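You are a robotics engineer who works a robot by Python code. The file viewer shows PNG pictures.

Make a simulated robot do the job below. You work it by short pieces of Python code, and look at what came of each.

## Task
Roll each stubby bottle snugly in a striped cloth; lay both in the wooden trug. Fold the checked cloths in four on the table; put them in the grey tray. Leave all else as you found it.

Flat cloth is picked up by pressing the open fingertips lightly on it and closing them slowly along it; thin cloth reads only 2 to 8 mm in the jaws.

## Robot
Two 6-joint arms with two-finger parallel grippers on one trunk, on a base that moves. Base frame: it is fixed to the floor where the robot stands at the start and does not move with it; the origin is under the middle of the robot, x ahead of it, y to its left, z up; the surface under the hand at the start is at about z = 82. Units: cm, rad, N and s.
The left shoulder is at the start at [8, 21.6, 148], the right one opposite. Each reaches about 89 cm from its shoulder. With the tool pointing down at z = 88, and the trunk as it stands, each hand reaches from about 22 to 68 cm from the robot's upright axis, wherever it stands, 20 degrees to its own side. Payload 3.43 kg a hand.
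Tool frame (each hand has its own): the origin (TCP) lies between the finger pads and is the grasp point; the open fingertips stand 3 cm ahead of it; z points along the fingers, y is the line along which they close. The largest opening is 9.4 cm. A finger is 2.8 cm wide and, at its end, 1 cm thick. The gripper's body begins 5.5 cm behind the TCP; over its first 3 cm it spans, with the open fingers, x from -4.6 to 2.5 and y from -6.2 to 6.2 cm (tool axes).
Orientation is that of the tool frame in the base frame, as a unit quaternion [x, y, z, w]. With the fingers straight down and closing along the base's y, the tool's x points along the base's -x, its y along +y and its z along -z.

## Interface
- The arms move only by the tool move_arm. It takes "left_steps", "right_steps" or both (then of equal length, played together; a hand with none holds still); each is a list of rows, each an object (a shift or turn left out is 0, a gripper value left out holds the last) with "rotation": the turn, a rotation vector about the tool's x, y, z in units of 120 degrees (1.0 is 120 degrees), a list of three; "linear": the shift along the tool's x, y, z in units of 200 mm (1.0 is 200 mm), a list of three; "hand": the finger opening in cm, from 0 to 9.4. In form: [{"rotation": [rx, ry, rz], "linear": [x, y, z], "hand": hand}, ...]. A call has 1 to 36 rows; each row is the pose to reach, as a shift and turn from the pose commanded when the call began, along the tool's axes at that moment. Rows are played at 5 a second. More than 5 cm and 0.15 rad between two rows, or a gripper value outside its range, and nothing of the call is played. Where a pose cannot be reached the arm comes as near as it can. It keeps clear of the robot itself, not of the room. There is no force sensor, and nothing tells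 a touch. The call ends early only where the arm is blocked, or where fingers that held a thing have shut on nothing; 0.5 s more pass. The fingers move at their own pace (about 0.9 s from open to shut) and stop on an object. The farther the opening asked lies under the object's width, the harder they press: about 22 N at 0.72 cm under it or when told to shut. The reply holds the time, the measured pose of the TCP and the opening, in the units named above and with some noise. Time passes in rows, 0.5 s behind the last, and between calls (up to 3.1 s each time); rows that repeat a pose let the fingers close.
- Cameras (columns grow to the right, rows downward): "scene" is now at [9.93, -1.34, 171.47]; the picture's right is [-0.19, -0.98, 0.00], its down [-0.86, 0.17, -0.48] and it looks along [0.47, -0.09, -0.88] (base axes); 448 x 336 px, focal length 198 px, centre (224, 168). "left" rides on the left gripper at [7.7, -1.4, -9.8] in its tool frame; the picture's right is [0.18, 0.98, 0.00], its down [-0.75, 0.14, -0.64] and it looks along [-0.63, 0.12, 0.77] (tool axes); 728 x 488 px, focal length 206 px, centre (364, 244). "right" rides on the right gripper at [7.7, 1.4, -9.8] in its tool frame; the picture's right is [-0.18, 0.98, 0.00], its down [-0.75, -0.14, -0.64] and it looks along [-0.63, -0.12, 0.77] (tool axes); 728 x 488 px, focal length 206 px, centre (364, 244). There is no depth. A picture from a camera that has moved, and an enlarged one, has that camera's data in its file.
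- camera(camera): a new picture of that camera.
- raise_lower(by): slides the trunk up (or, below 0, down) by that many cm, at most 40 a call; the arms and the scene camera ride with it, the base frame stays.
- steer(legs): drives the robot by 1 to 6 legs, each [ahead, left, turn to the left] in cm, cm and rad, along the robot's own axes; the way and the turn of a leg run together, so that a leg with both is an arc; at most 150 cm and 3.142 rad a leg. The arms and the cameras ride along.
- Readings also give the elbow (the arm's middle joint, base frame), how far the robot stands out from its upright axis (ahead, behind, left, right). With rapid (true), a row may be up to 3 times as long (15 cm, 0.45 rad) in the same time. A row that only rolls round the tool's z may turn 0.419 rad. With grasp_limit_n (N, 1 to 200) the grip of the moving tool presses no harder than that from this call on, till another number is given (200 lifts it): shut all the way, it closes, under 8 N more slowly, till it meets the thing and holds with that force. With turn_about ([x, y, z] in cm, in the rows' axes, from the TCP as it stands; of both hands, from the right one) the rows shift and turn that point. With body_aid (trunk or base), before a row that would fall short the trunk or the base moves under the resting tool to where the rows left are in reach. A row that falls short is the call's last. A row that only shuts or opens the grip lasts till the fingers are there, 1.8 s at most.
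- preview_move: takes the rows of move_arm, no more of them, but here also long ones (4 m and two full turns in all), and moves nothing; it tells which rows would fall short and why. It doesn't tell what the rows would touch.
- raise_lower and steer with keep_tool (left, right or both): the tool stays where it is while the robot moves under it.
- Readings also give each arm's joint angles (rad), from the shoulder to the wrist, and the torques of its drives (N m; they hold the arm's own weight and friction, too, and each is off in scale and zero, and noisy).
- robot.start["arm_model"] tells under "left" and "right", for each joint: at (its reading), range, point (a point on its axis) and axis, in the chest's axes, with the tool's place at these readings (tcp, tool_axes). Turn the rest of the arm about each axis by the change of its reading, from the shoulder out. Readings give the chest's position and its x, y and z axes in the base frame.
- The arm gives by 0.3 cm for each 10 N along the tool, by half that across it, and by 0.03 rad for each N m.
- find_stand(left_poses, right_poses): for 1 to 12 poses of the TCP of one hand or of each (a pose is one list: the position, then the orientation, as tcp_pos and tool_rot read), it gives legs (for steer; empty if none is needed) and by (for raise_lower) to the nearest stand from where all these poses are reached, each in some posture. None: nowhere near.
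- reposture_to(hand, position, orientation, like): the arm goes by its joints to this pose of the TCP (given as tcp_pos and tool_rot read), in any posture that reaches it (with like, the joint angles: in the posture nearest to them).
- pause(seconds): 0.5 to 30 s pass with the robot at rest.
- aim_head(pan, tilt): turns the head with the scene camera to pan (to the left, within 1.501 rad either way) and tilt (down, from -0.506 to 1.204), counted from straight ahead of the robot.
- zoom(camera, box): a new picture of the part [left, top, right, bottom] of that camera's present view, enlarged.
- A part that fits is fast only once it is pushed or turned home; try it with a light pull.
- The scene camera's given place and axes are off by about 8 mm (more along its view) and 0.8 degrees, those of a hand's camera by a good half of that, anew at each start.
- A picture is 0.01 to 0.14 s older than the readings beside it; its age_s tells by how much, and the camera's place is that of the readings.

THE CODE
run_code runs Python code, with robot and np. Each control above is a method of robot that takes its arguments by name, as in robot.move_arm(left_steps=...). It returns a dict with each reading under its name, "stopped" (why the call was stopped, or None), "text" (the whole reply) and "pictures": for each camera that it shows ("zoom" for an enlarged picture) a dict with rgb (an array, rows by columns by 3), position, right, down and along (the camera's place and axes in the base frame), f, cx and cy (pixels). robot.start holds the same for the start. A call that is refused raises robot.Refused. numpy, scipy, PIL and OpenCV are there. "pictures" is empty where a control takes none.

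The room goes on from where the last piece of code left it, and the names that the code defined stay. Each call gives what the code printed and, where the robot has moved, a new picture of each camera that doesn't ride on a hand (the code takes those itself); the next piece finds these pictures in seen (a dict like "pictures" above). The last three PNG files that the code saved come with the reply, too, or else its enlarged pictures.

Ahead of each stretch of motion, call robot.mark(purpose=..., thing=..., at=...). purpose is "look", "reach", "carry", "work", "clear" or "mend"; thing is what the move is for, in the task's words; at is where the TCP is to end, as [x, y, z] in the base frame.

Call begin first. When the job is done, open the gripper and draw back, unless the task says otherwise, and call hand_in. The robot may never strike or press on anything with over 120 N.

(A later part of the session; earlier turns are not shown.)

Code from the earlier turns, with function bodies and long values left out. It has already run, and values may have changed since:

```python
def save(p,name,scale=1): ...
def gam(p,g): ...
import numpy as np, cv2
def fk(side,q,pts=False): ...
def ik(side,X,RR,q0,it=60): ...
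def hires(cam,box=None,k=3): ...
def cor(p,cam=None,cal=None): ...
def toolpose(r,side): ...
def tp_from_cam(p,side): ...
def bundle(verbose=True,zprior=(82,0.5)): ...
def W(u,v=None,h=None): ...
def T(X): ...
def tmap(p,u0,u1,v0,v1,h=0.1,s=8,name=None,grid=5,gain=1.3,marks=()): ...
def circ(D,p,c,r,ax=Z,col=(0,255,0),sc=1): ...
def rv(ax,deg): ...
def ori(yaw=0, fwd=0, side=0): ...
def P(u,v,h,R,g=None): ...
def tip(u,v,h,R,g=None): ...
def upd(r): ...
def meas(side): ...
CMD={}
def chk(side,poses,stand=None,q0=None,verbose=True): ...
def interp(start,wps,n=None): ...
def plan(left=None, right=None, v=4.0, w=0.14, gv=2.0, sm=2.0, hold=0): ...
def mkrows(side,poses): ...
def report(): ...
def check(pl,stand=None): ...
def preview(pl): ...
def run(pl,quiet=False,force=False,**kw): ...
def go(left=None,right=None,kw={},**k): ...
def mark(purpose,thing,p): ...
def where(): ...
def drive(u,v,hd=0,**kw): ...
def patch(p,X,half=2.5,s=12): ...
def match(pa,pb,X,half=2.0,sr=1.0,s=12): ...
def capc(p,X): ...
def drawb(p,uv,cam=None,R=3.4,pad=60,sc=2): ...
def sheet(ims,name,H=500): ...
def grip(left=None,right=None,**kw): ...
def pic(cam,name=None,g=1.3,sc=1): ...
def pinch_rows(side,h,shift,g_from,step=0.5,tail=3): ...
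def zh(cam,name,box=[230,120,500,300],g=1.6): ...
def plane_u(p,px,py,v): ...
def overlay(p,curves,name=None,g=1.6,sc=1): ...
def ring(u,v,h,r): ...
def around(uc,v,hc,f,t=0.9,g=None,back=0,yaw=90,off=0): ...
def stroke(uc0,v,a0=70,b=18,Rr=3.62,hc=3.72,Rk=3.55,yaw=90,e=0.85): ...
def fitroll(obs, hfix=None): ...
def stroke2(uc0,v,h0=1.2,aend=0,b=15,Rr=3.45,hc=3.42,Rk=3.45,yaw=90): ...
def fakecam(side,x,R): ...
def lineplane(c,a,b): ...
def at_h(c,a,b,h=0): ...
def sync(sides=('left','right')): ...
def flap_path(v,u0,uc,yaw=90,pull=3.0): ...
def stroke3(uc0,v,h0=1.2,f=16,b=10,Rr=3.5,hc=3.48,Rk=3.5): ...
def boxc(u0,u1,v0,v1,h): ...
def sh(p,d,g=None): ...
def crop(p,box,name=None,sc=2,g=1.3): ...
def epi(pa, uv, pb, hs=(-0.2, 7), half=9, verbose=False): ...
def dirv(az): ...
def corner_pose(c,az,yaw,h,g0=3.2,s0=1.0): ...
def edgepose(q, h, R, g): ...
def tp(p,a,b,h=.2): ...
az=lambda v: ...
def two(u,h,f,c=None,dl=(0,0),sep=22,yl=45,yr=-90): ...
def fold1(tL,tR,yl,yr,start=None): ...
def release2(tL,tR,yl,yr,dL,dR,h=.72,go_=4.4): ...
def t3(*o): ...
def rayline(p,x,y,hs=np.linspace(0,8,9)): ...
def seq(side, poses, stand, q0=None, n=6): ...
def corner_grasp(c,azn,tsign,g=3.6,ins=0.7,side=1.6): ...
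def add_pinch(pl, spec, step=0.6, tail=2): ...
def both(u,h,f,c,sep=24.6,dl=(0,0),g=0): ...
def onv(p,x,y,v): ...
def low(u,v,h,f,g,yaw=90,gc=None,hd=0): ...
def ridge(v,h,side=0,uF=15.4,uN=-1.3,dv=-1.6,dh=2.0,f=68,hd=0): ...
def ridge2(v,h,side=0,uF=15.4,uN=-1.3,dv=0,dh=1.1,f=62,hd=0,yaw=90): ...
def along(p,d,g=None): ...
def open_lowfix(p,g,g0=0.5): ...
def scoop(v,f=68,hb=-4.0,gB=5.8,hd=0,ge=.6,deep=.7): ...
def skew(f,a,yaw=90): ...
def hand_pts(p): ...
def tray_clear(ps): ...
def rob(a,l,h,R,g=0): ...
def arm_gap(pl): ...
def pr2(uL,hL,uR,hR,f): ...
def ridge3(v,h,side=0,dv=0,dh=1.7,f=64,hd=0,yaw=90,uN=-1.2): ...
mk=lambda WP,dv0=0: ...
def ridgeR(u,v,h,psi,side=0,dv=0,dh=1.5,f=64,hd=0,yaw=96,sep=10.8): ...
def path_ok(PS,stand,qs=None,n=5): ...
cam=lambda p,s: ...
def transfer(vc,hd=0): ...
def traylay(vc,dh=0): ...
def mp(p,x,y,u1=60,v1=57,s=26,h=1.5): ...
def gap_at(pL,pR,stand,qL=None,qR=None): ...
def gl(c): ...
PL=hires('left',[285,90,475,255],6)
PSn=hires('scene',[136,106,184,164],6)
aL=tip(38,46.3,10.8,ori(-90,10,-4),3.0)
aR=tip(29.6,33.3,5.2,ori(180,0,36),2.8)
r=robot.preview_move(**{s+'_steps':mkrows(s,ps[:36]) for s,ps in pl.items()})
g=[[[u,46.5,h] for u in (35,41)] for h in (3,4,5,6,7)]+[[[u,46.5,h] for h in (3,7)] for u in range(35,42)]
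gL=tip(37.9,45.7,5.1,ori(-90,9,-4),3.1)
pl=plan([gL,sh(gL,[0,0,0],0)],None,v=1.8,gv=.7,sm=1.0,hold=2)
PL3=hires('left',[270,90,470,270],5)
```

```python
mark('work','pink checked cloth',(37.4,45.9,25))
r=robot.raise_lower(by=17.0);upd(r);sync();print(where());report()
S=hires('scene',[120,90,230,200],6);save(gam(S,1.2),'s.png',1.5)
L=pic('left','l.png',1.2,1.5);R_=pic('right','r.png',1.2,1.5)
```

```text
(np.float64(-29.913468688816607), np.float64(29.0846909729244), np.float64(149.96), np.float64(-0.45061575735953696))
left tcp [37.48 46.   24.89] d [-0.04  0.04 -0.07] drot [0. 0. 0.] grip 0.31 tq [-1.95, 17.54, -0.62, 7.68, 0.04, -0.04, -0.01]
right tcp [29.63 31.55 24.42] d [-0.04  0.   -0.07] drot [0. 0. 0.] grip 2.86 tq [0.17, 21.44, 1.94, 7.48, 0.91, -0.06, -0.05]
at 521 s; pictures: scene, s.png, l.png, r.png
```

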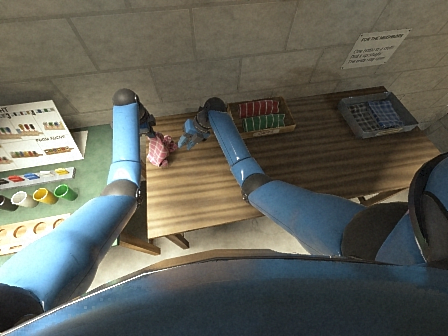

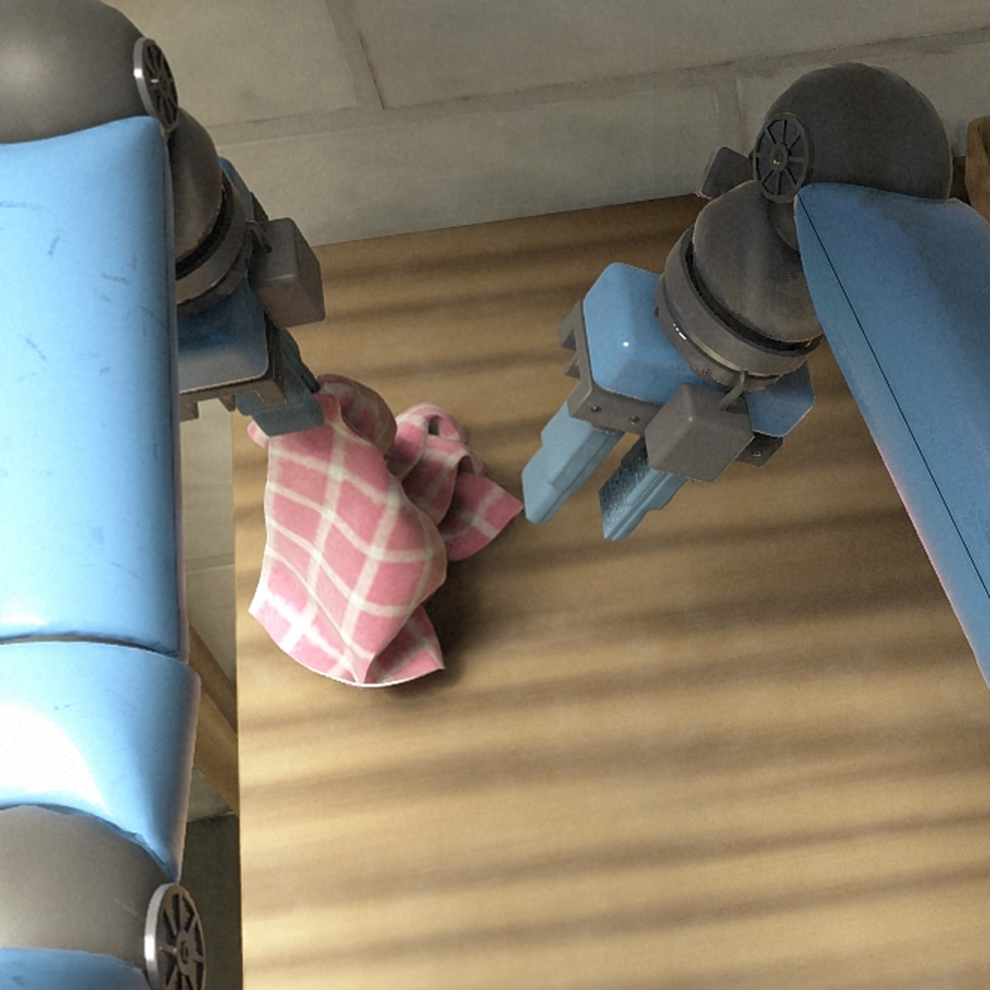

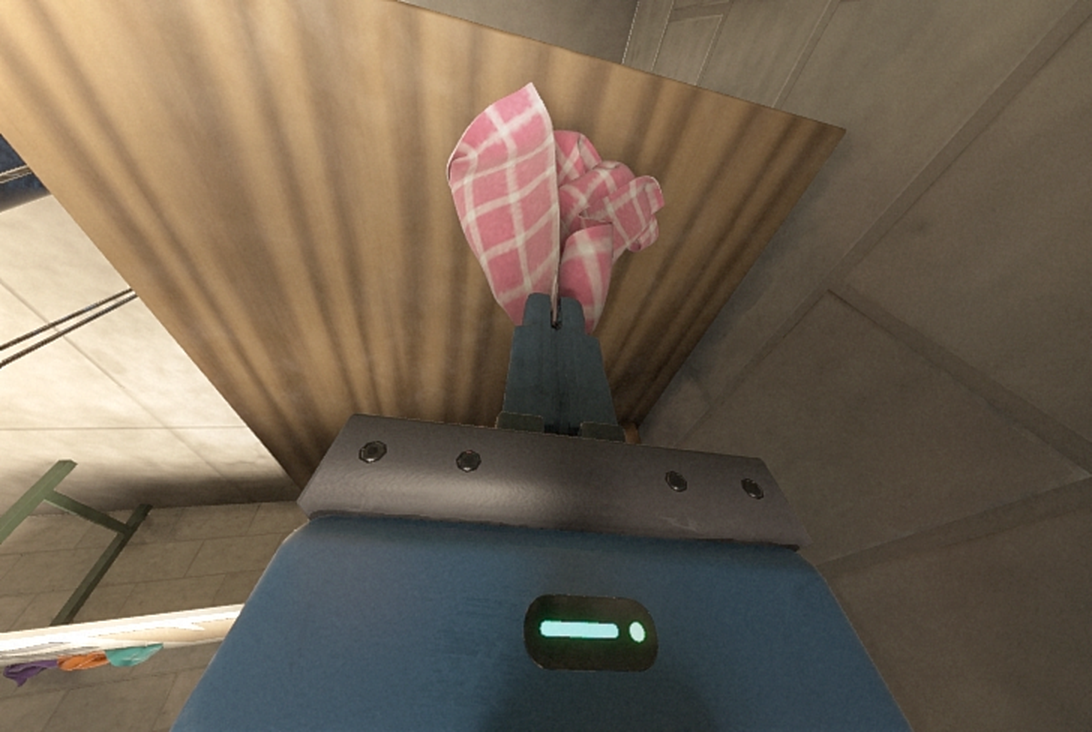

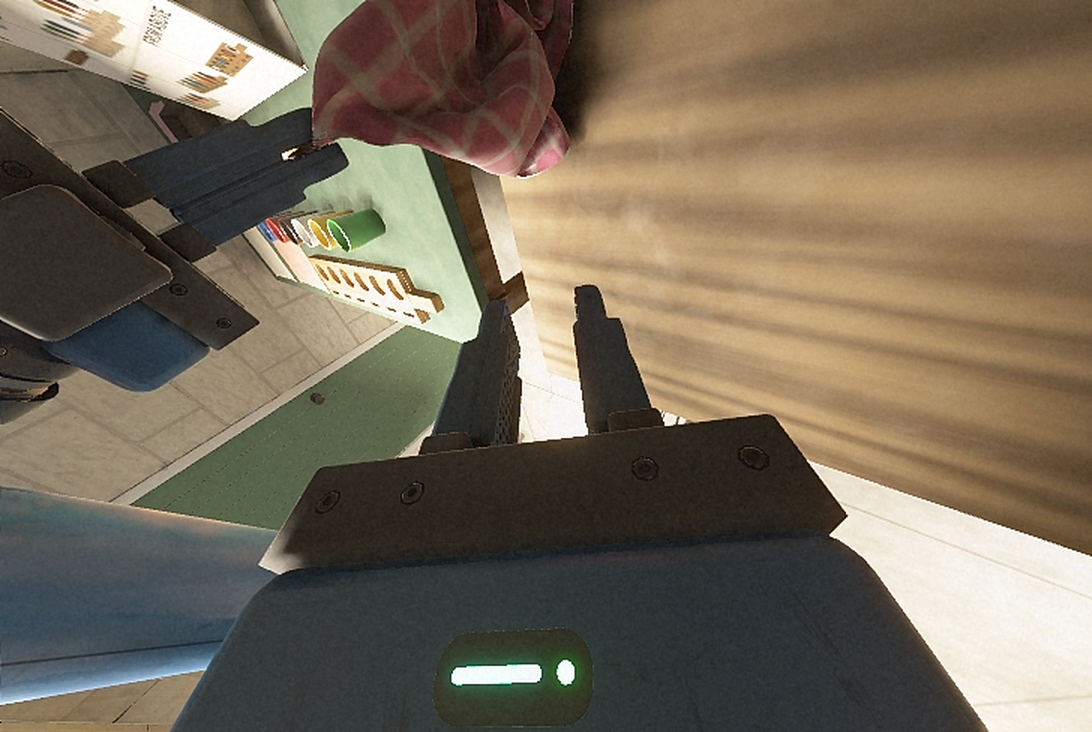

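```python
print('P2',t3((S,250/1.5,611/1.5),(L,531/1.5,83/1.5)))
print('X',t3((S,301/1.5,631/1.5),(L,503/1.5,132/1.5)))
print('X2',t3((S,318/1.5,550/1.5),(L,512/1.5,172/1.5)))
print('fold',t3((S,364/1.5,683/1.5),(L,448/1.5,165/1.5)))
for Hh in (150,156,160):
    st=(-30,29.1,Hh,-.45);dz=Hh-150
    PSl=[sh(CMD['left'],[0,0,dz]),tip(32,42,33,ori(-30,16,-3),0),tip(26,37,37,ori(35,22,0),0)]
    print(Hh);seq('left',PSl,st,n=5)
    seq('right',[sh(CMD['right'],[0,0,dz]),tip(14,22,24,rv([0,0,1],35)@ori(150,60),5),tip(16,28,20,rv([0,0,1],35)@ori(180,75),5),tip(23,34,19,rv([0,0,1],35)@ori(180,75),5)],st,n=5)
```

```text
P2 (array([37.7, 53. ,  5.7]), [0.28, 0.28])
X (array([36. , 50.2,  5.5]), [0.1, 0.1])
X2 (array([36.9, 48.3, 10.6]), [0.88, 0.88])
fold (array([32.2, 47.2,  5.1]), [0.28, 0.28])
150
   l [37.5 46.  25. ] [-0.05  0.64  1.17  0.06 -1.64 -1.49] err 0.00 mg 0.36 dq 0.01 elb [ 3. 49. 41.]
   l [31.2 42.2 35.9] [-0.15  0.51  1.74  0.01 -1.97 -0.36] err 0.00 mg 0.04 dq 0.23 elb [-1. 47. 39.]
   l [24.9 37.  39.8] [-0.33  0.42  2.03 -0.14 -2.01  0.85] err 2.08 mg 0.00 dq 0.24 elb [-5. 45. 37.]
   r [29.7 31.5 24.5] [-0.24  0.53  1.23  0.61 -1.59 -2.85] err 0.00 mg 0.15 dq 0.01 elb [-1. 12. 39.]
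   r [11.9 20.5 25.5] [-0.15 -0.44  2.18  0.55 -0.83 -3.  ] err 5.19 mg 0.00 dq 0.33 elb [-34.   6.  34.]
   r [13.6 26.3 20.8] [-0.38 -0.38  1.85  0.94 -0.27 -3.  ] err 22.53 mg 0.00 dq 0.19 elb [-32.   4.  33.]
   r [20.6 32.3 19.8] [-0.48 -0.14  1.61  0.63 -0.21 -3.  ] err 20.83 mg 0.00 dq 0.08 elb [-23.   7.  32.]
156
   l [37.5 46.  31. ] [-0.05  0.64  1.17  0.06 -1.64 -1.49] err 0.00 mg 0.36 dq 0.01 elb [ 3. 49. 47.]
   l [31.2 42.2 35.9] [-0.15  0.43  1.66  0.01 -1.81 -0.36] err 0.00 mg 0.20 dq 0.23 elb [-4. 48. 43.]
   l [24.9 37.  39.8] [-0.33  0.32  1.96 -0.13 -1.91  0.88] err 0.00 mg 0.10 dq 0.25 elb [-8. 46. 41.]
   r [29.7 31.5 30.5] [-0.24  0.53  1.23  0.61 -1.59 -2.85] err 0.00 mg 0.15 dq 0.01 elb [-1. 12. 45.]
   r [11.9 20.5 25.5] [-0.15 -0.44  1.99  0.67 -0.67 -3.  ] err 8.27 mg 0.00 dq 0.30 elb [-34.   6.  40.]
   r [13.6 26.3 20.8] [-0.38 -0.34  1.62  1.6  -0.21 -3.  ] err 36.02 mg 0.00 dq 0.40 elb [-30.   4.  39.]
   r [20.6 32.3 19.8] [-0.5  -0.09  1.39  1.45 -0.09 -3.  ] err 35.28 mg 0.00 dq 0.05 elb [-22.   8.  38.]
160
   l [37.5 46.  35. ] [-0.05  0.64  1.17  0.06 -1.64 -1.49] err 0.00 mg 0.36 dq 0.01 elb [ 3. 49. 51.]
   l [31.2 42.2 35.9] [-0.15  0.39  1.59  0.01 -1.7  -0.36] err 0.00 mg 0.31 dq 0.23 elb [-5. 48. 46.]
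   l [24.9 37.  39.8] [-0.33  0.26  1.9  -0.13 -1.79  0.89] err 0.00 mg 0.21 dq 0.25 elb [-10.  46.  44.]
   r [29.7 31.5 34.5] [-0.24  0.53  1.23  0.61 -1.59 -2.85] err 0.00 mg 0.15 dq 0.01 elb [-1. 12. 49.]
   r [11.9 20.5 25.5] [-0.16 -0.42  1.85  0.77 -0.58 -3.  ] err 10.91 mg 0.00 dq 0.28 elb [-33.   6.  44.]
   r [13.6 26.3 20.8] [-0.38 -0.28  1.45  2.07 -0.26 -3.  ] err 45.88 mg 0.00 dq 0.42 elb [-28.   5.  42.]
   r [20.6 32.3 19.8] [-0.48 -0.04  1.19  2.4  -0.18 -3.  ] err 51.78 mg 0.00 dq 0.09 elb [-20.   9.  42.]
at 521 s; pictures: none, as the robot has not moved
```

```python
mark('work','pink checked cloth',(30,38,39))
r=robot.raise_lower(by=7.0);upd(r);sync();print(where())
PSl=[tip(35,43,34,ori(-20,14,-2),0),tip(30.5,39,37,ori(58,20,0),0)]
PSr=[tip(22,24,26,rv([0,0,1],70)@ori(50,50),4),tip(20,21,21,rv([0,0,1],60)@ori(0,72),5)]
pl=plan(PSl,PSr,v=2.5,w=.14)
check(pl);print(min(arm_gap(pl)))
r=robot.preview_move(**{s+'_steps':mkrows(s,ps[:36]) for s,ps in pl.items()});print(r['text'][:500])
if 'every row' in r['text']:
    run(pl)
    S=hires('scene',[140,100,250,210],6);save(gam(S,1.2),'s.png',1.5)
    L=pic('left','l.png',1.2,1.5);R_=pic('right','r.png',1.2,1.5)
```

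```text
(np.float64(-29.98543535916783), np.float64(29.073700142266187), np.float64(150.82), np.float64(-0.45061575735953696))
left 21 rows; max err 0.30 min margin 0.00 min elbow h 39 max dq 0.14 q end [-0.25  0.5   1.85 -0.1  -2.01  1.21]
right 21 rows; max err 0.00 min margin 0.18 min elbow h 33 max dq 0.10 q end [ 0.18 -0.11  1.65  1.25 -1.24 -1.49]
19.6
every row is in reach
left 21 rows; max err 0.30 min margin 0.00 min elbow h 39 max dq 0.14 q end [-0.25  0.5   1.85 -0.1  -2.01  1.21]
right 21 rows; max err 0.00 min margin 0.18 min elbow h 33 max dq 0.10 q end [ 0.18 -0.11  1.65  1.25 -1.24 -1.49]
clock 527.0
left tcp [29.47 39.1  39.66] d [-0.01  0.1  -0.16] drot [-0.3 -0.4 -0.1] grip 0.31 tq [-2.55, 14.97, -0.15, 6.48, -0.1, 0.25, 0.1]
right tcp [18.52 18.48 21.85] d [-0.05 -0.05 -0.08] drot [-0.1 -0.1  0.1] grip 4.96 tq [-0.06, 7.83, 1.86, 7.53, 1.33, -0.12, -0.08]
at 528 s; pictures: scene, s.png, l.png, r.png
```

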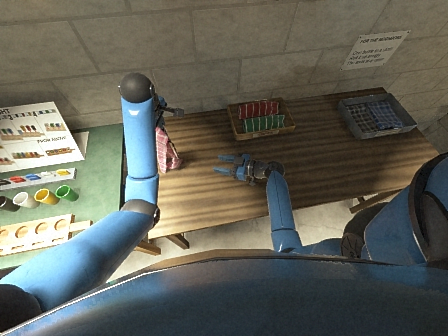

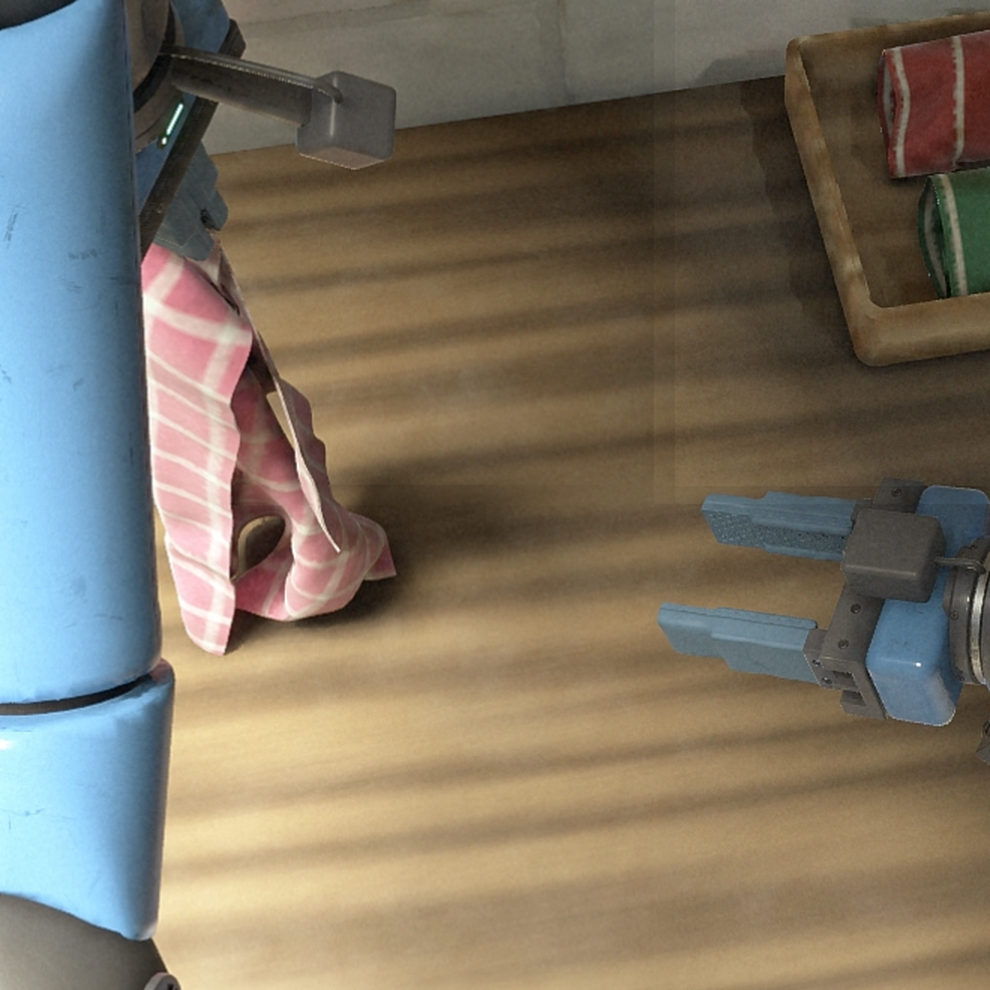

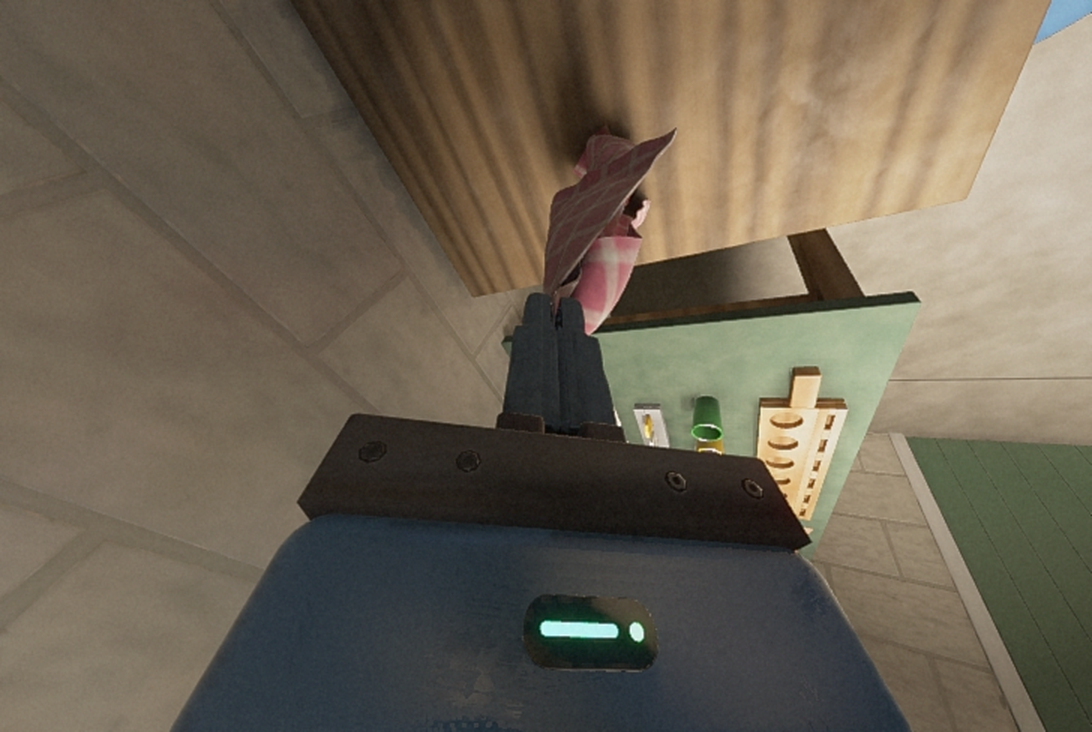

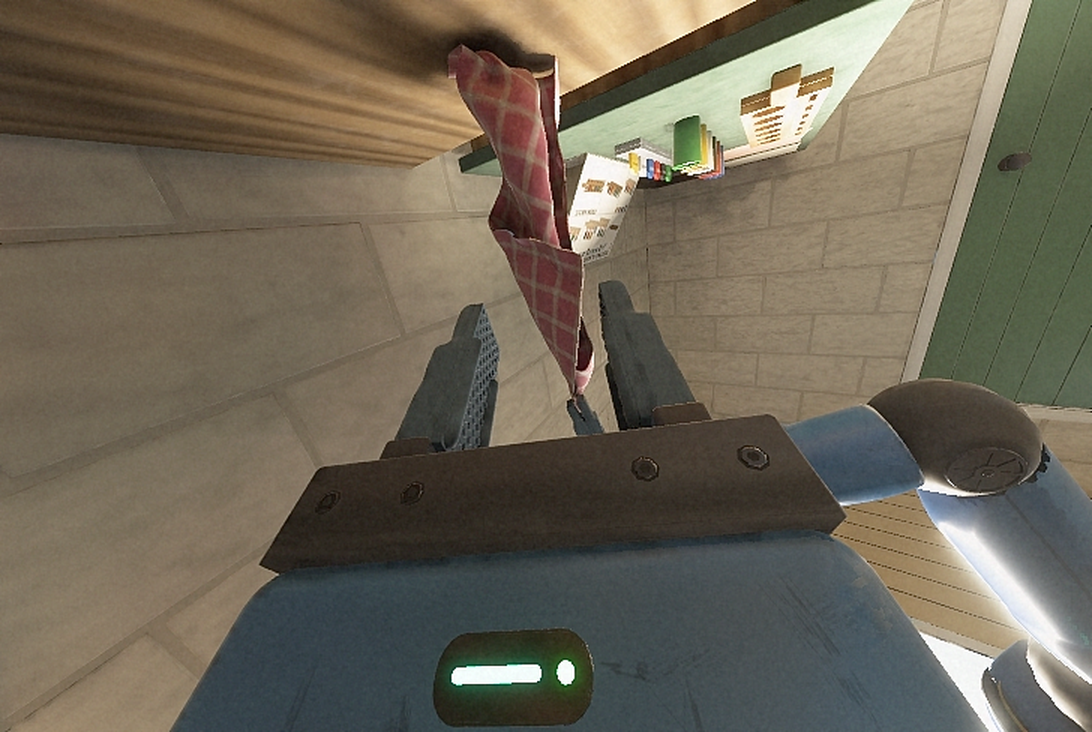

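```python
print('P2',t3((S,340/1.5,551/1.5),(L,676/1.5,128/1.5),(R_,582/1.5,254/1.5)))
R1=hires('right',[310,130,410,270],6);save(gam(R1,1.7),'r.png',1.2)
L1=hires('left',[355,75,465,210],6);save(gam(L1,1.7),'l.png',1.2)
```

```text
P2 (array([25.5, 36.4, 19.1]), [0.35, 0.19, 0.2])
at 528 s; pictures: r.png, l.png
```

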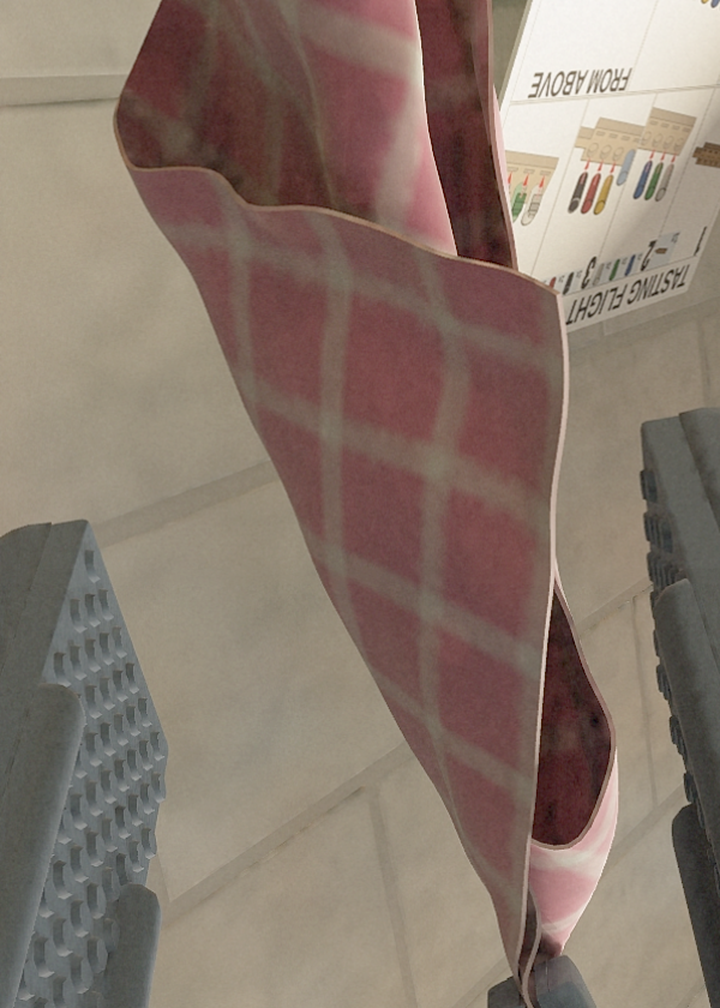

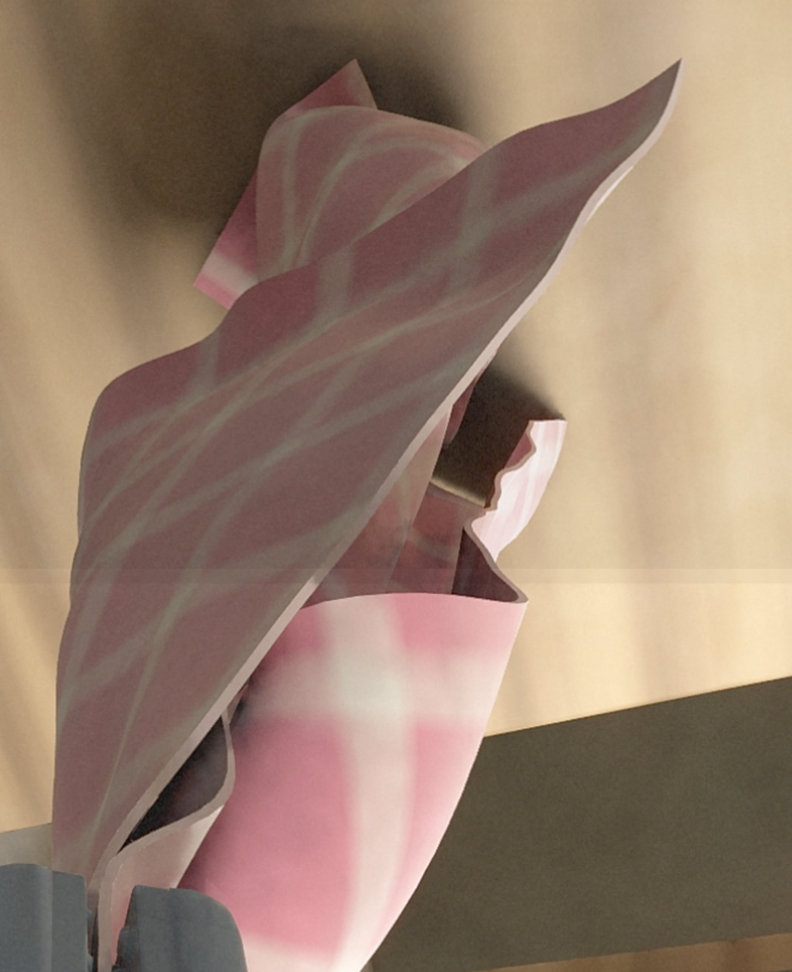

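```python
k=1.2
C0,e=t3((R1,560/k,294/k),(L1,681/k,60/k));print('corner',C0,e)
C1,e=t3((R1,420/k,247/k),(L1,490/k,148/k));print('long side line1',C1,e)
C2,e=t3((R1,318/k,210/k),(L1,335/k,254/k));print('long side line2',C2,e)
X11,e=t3((R1,452/k,333/k),(L1,472/k,225/k));print('X11',X11,e)
for a,b in(((567,372),(640,155)),((553,505),(548,270)),((545,665),(462,385))):
    print('hem',t3((R1,a[0]/k,a[1]/k),(L1,b[0]/k,b[1]/k)))
```

```text
corner [25.6 36.  19.4] [0.06, 0.06]
long side line1 [28.6 36.4 18.2] [0.0, 0.0]
long side line2 [31.6 37.2 17.2] [0.07, 0.07]
X11 [28.7 37.  20. ] [0.09, 0.09]
hem (array([26.1, 36.8, 21. ]), [0.11, 0.11])
hem (array([27.1, 37.2, 23.7]), [0.16, 0.16])
hem (array([27.8, 37.3, 27.3]), [0.09, 0.09])
at 528 s; pictures: none, as the robot has not moved
```

```python
def frame(z,xh):
    z=np.array(z,float);z/=np.linalg.norm(z);x=np.array(xh,float);x-=z*(x@z);x/=np.linalg.norm(x);return np.stack([x,np.cross(z,x),z],1)
hem=np.array([1.5,1.2,4.3]);hem/=np.linalg.norm(hem);lng=np.array([3,.4,-1.2]);lng/=np.linalg.norm(lng)
tg=C0+1.6*hem+2.5*lng
zz=rv([0,0,1],20)@lng;zz-=hem*(zz@hem)*0.7;Rg=frame(zz,-hem);print(tg,Rg.round(2))
gR=tip(*tg,Rg,4.4);gR=sh(gR,[-.15,.35,0]);pre=along(gR,-7)
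pl=plan(None,[pre,gR],v=[3,1.8])
check(pl);print(min(arm_gap(pl)))
r=robot.preview_move(**{s+'_steps':mkrows(s,ps[:36]) for s,ps in pl.items()});print(r['text'][:500])
if 'every row' in r['text']:
    mark('reach','pink checked cloth',gR[0])
    run(pl)
    R1=hires('right',[270,100,470,290],5);save(gam(R1,1.7),'r.png')
    L1=hires('left',[355,50,520,210],6);save(gam(L1,1.7),'l.png')
```

```text
[28.41 36.71 19.94] [[-0.31 -0.49  0.82]
 [-0.25  0.87  0.42]
 [-0.92 -0.07 -0.39]]
right 11 rows; max err 0.00 min margin 0.74 min elbow h 33 max dq 0.48 q end [-0.57  0.04  1.52 -0.19 -0.4   0.13]
22.6
every row is in reach
right 11 rows; max err 0.00 min margin 0.74 min elbow h 33 max dq 0.48 q end [-0.57  0.04  1.52 -0.19 -0.4   0.13]
clock 530.8
left tcp [29.52 39.12 39.63] d [ 0.05  0.12 -0.19] drot [-0.2 -0.2 -0.2] grip 0.31 tq [-2.44, 14.79, -0.36, 6.41, -0.02, 0.33, 0.04]
right tcp [25.82 35.72 20.97] d [ 0.01 -0.07 -0.14] drot [ 0.1 -0.3  0. ] grip 4.35 tq [0.06, 11.69, 1.8, 8.18, -0.06, 0.61, -0.12]
at 531 s; pictures: scene, r.png, l.png
```

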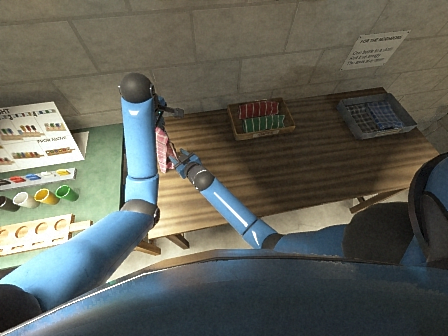

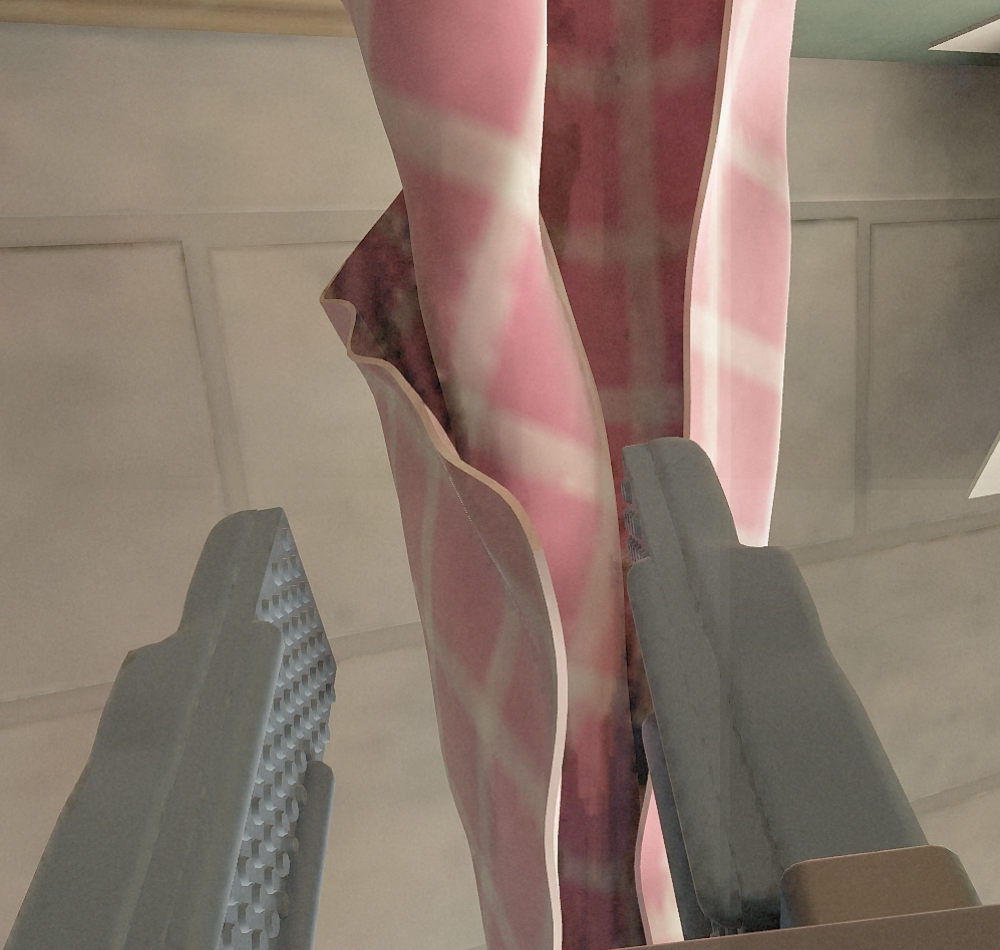

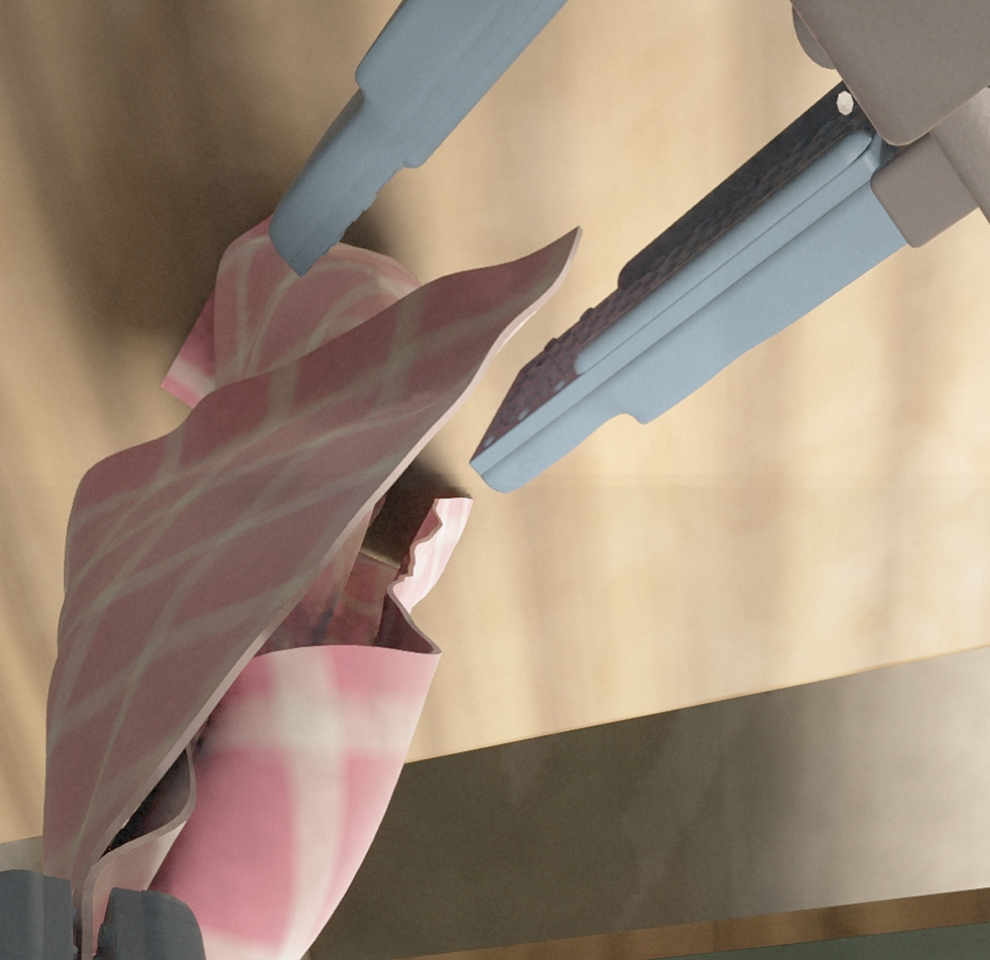

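```python
go(None,[sh(CMD['right'],[.05,-.15,0],0)],gv=.9,sm=1,hold=2,kw=dict(grasp_limit_n=16))
R1=hires('right',[270,100,470,290],5);save(gam(R1,1.7),'r.png')
L1=hires('left',[355,50,520,210],6);save(gam(L1,1.7),'l.png')
PSl=[tip(27.5,35.5,37,ori(30,22),0),tip(23,29,34,ori(0,22),0)]
PSr=[tip(26,25.5,28.5,rv([0,0,1],18)@ori(45,58),0),tip(22,13.5,39.5,ori(90,44),0)]
pl=plan(PSl,PSr,v=2.5)
check(pl);print(arm_gap(pl));preview(pl)
hp=lambda p,sg: p[0]+p[1]@np.array([-1.4,0,.5])
print([round(float(np.linalg.norm(hp(b,1)-(a[0]+3*a[1][:,2]))),1) for a,b in zip(pl['left'],pl['right'])])
```

```text
right 8 rows; max err 0.00 min margin 1.04 min elbow h 33 max dq 0.01 q end [-0.57  0.04  1.53 -0.18 -0.4   0.12]
clock 533.3
left tcp [29.5  39.1  39.65] d [ 0.03  0.1  -0.17] drot [-0.2 -0.4 -0.3] grip 0.31 tq [-2.0, 14.76, -0.67, 6.41, -0.03, 0.33, 0.04]
right tcp [25.84 35.65 20.99] d [-0.02  0.01 -0.12] drot [ 0.  -0.2  0.1] grip 0.65 tq [-0.07, 11.99, 1.89, 8.01, -0.12, 0.6, -0.06]
left 15 rows; max err 0.59 min margin 0.00 min elbow h 37 max dq 0.07 q end [-0.53  0.37  1.97 -0.21 -1.99  0.42]
right 15 rows; max err 0.01 min margin 0.14 min elbow h 33 max dq 0.15 q end [-0.22  0.08  2.42 -0.15 -1.74 -1.44]
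[22.8, 22.0, 20.9, 19.8, 19.0, 18.3, 17.6, 16.7, 15.9, 15.3, 15.1, 15.2, 15.4, 15.6, 15.6]
left hand would fall short: row 4, 5, 6, 7 (row 4: joint 5 at its end (1 is at the shoulder); short by 0.5 cm and 0.035 rad; another posture of the arm reaches the last pose; with body_aid the robot looks for a place from which the rows are in reach)
[15.2, 14.4, 13.4, 12.7, 12.2, 11.9, 11.7, 11.5, 11.5, 11.8, 12.5, 13.5, 14.7, 15.7, 16.1]
at 535 s; pictures: scene, r.png, l.png
```

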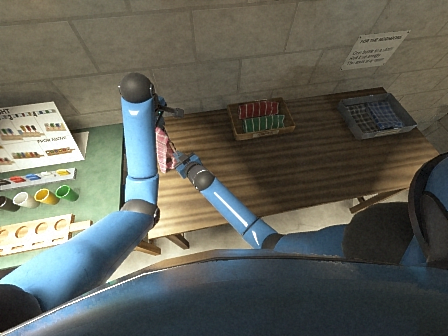

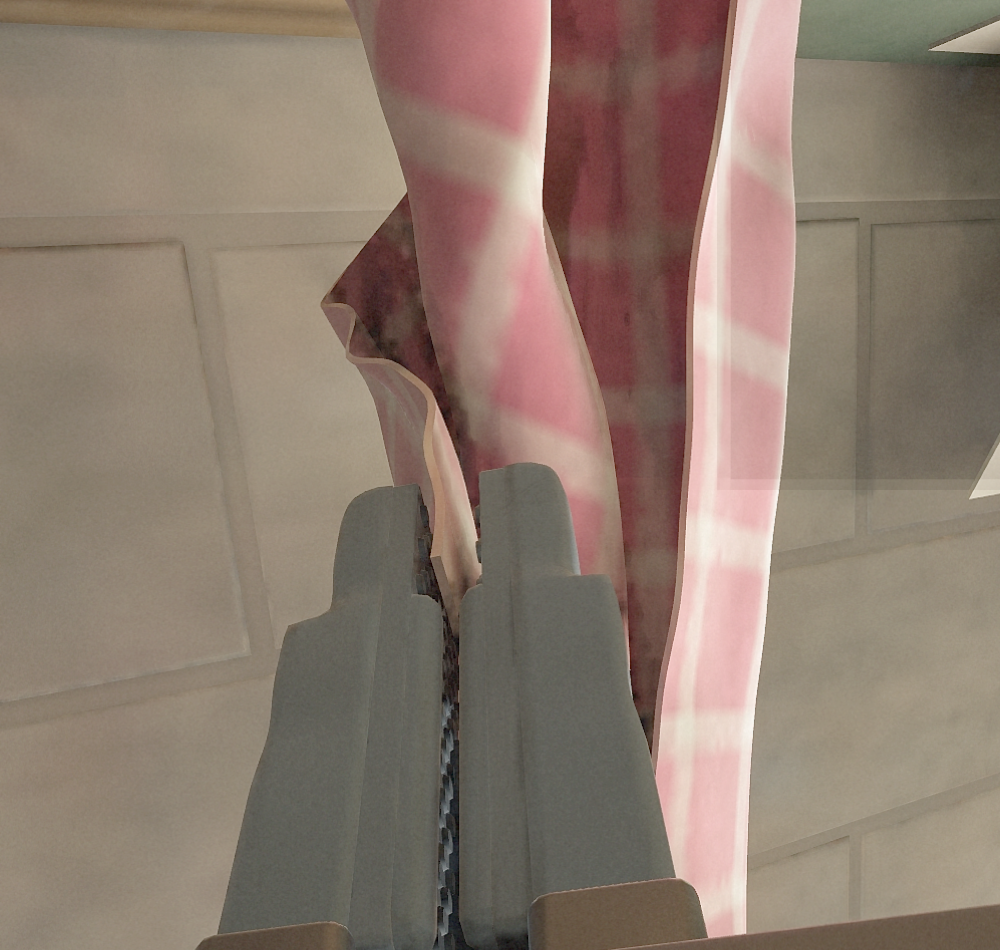

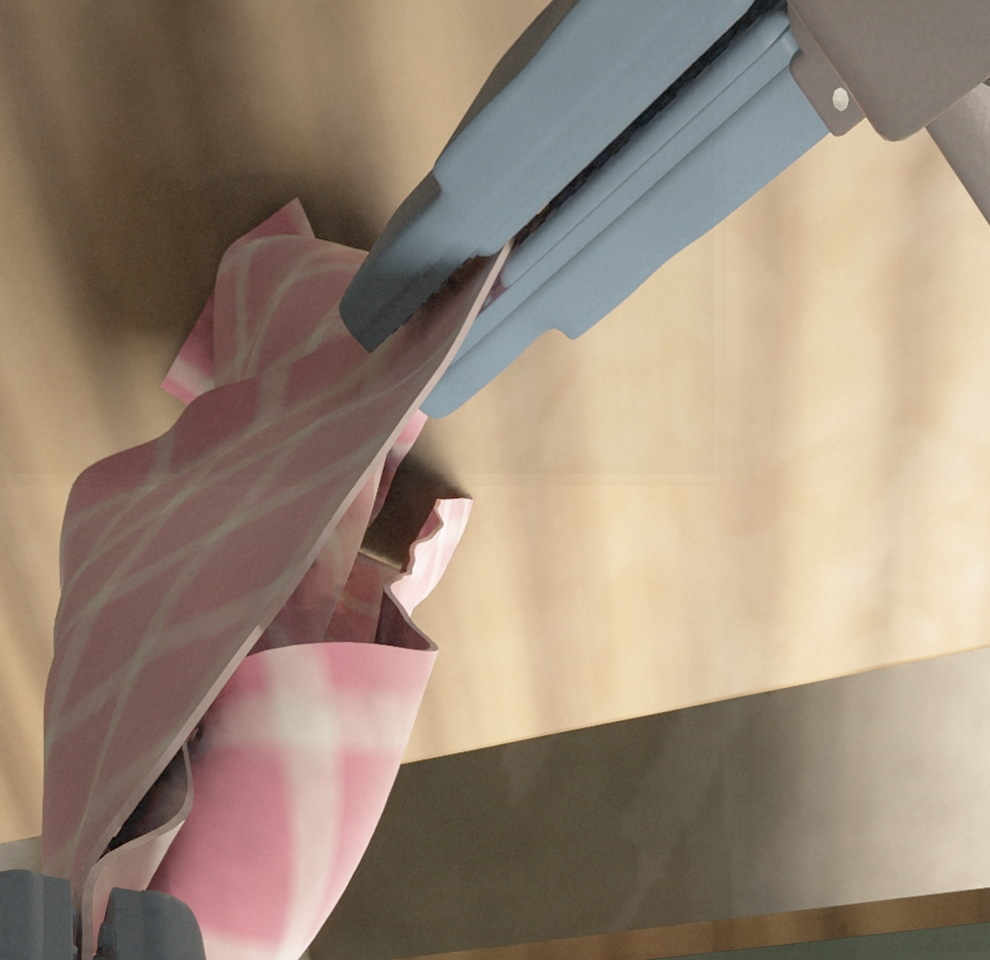

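```python
r=robot.camera(camera='right');print({k:v for k,v in r.items() if 'grip' in k}, r['text'][:300])
R1=hires('right',[325,185,400,260],6);save(gam(R1,1.9),'r.png',2)
L1=hires('left',[400,60,470,130],6);save(gam(L1,1.7),'l.png',2)
```

```text
{} taken
at 539 s; pictures: r.png, l.png
```

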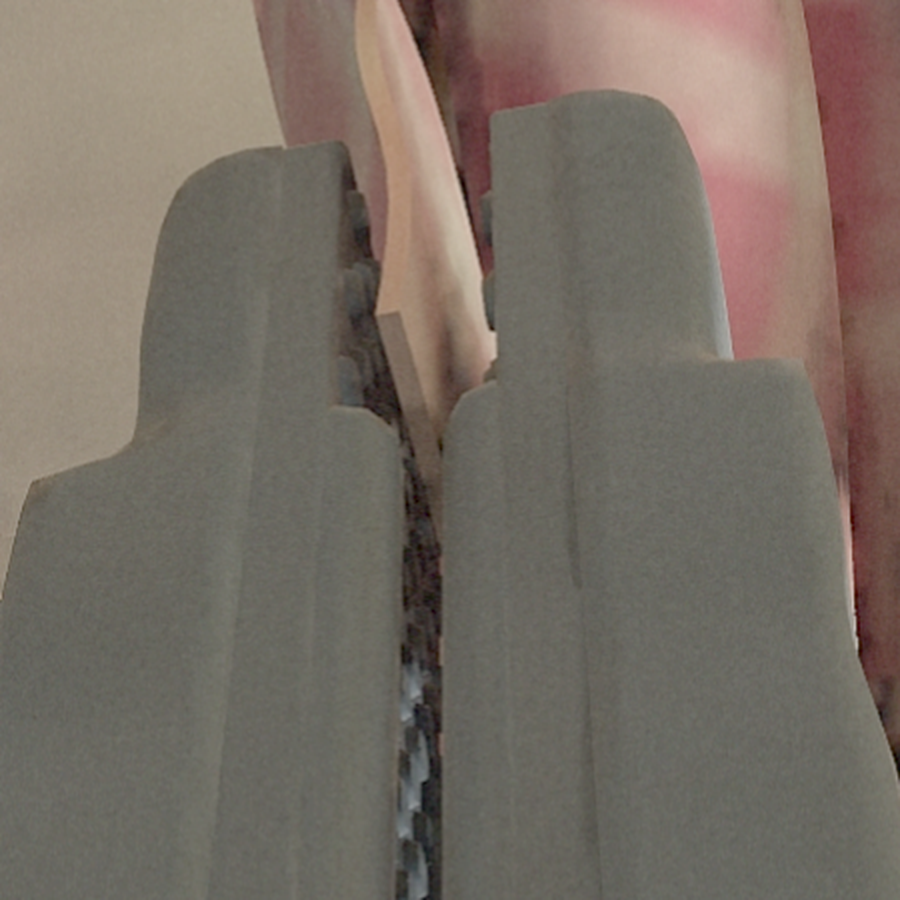

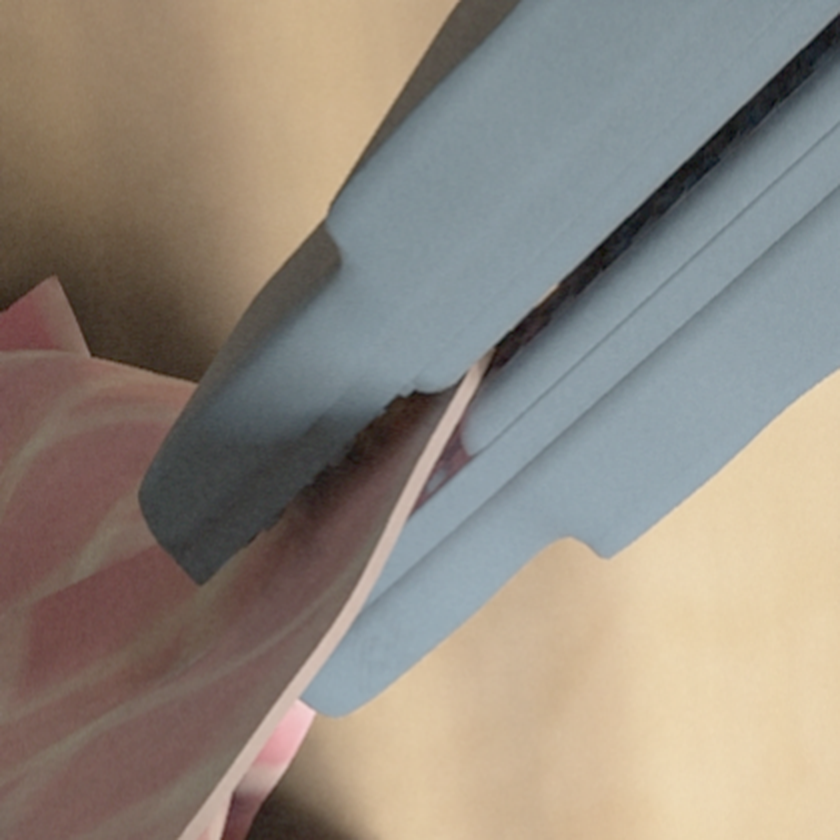

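```python
PSl=[tip(28.5,35.5,36.3,ori(30,27),0),tip(24,29,34,ori(0,27),0)]
PSr=[tip(26,25.5,28.5,rv([0,0,1],18)@ori(45,58),0),tip(23,13.5,39.5,ori(90,44),0)]
pl=plan(PSl,PSr,v=2.5)
r=robot.preview_move(**{s+'_steps':mkrows(s,ps[:36]) for s,ps in pl.items()});print(r['text'][:500])
if 'every row' in r['text']:
    mark('work','pink checked cloth',PSr[-1][0])
    run(pl)
    S=hires('scene',[150,80,290,210],6);save(gam(S,1.3),'s.png',1.2)
    L=pic('left','l.png',1.3,1.5);R_=pic('right','r.png',1.3,1.5)
```

```text
every row is in reach
left 15 rows; max err 0.23 min margin 0.00 min elbow h 36 max dq 0.07 q end [-0.54  0.33  1.98 -0.25 -1.9   0.42]
right 15 rows; max err 0.01 min margin 0.17 min elbow h 33 max dq 0.15 q end [-0.21  0.1   2.39 -0.14 -1.73 -1.44]
clock 546.0
left tcp [22.45 28.68 36.99] d [-0.19 -0.32  0.32] drot [-1.1 -0.3 -0.9] grip 0.48 tq [3.58, 8.58, -0.69, 4.18, -2.38, -0.83, -0.13]
right tcp [20.82 13.73 41.34] d [-0.09  0.23 -0.32] drot [-0.1  0.1  0.5] grip 0.65 tq [3.22, 12.84, 1.84, 8.88, -3.05, 0.63, 0.02]
at 547 s; pictures: scene, s.png, l.png, r.png
```

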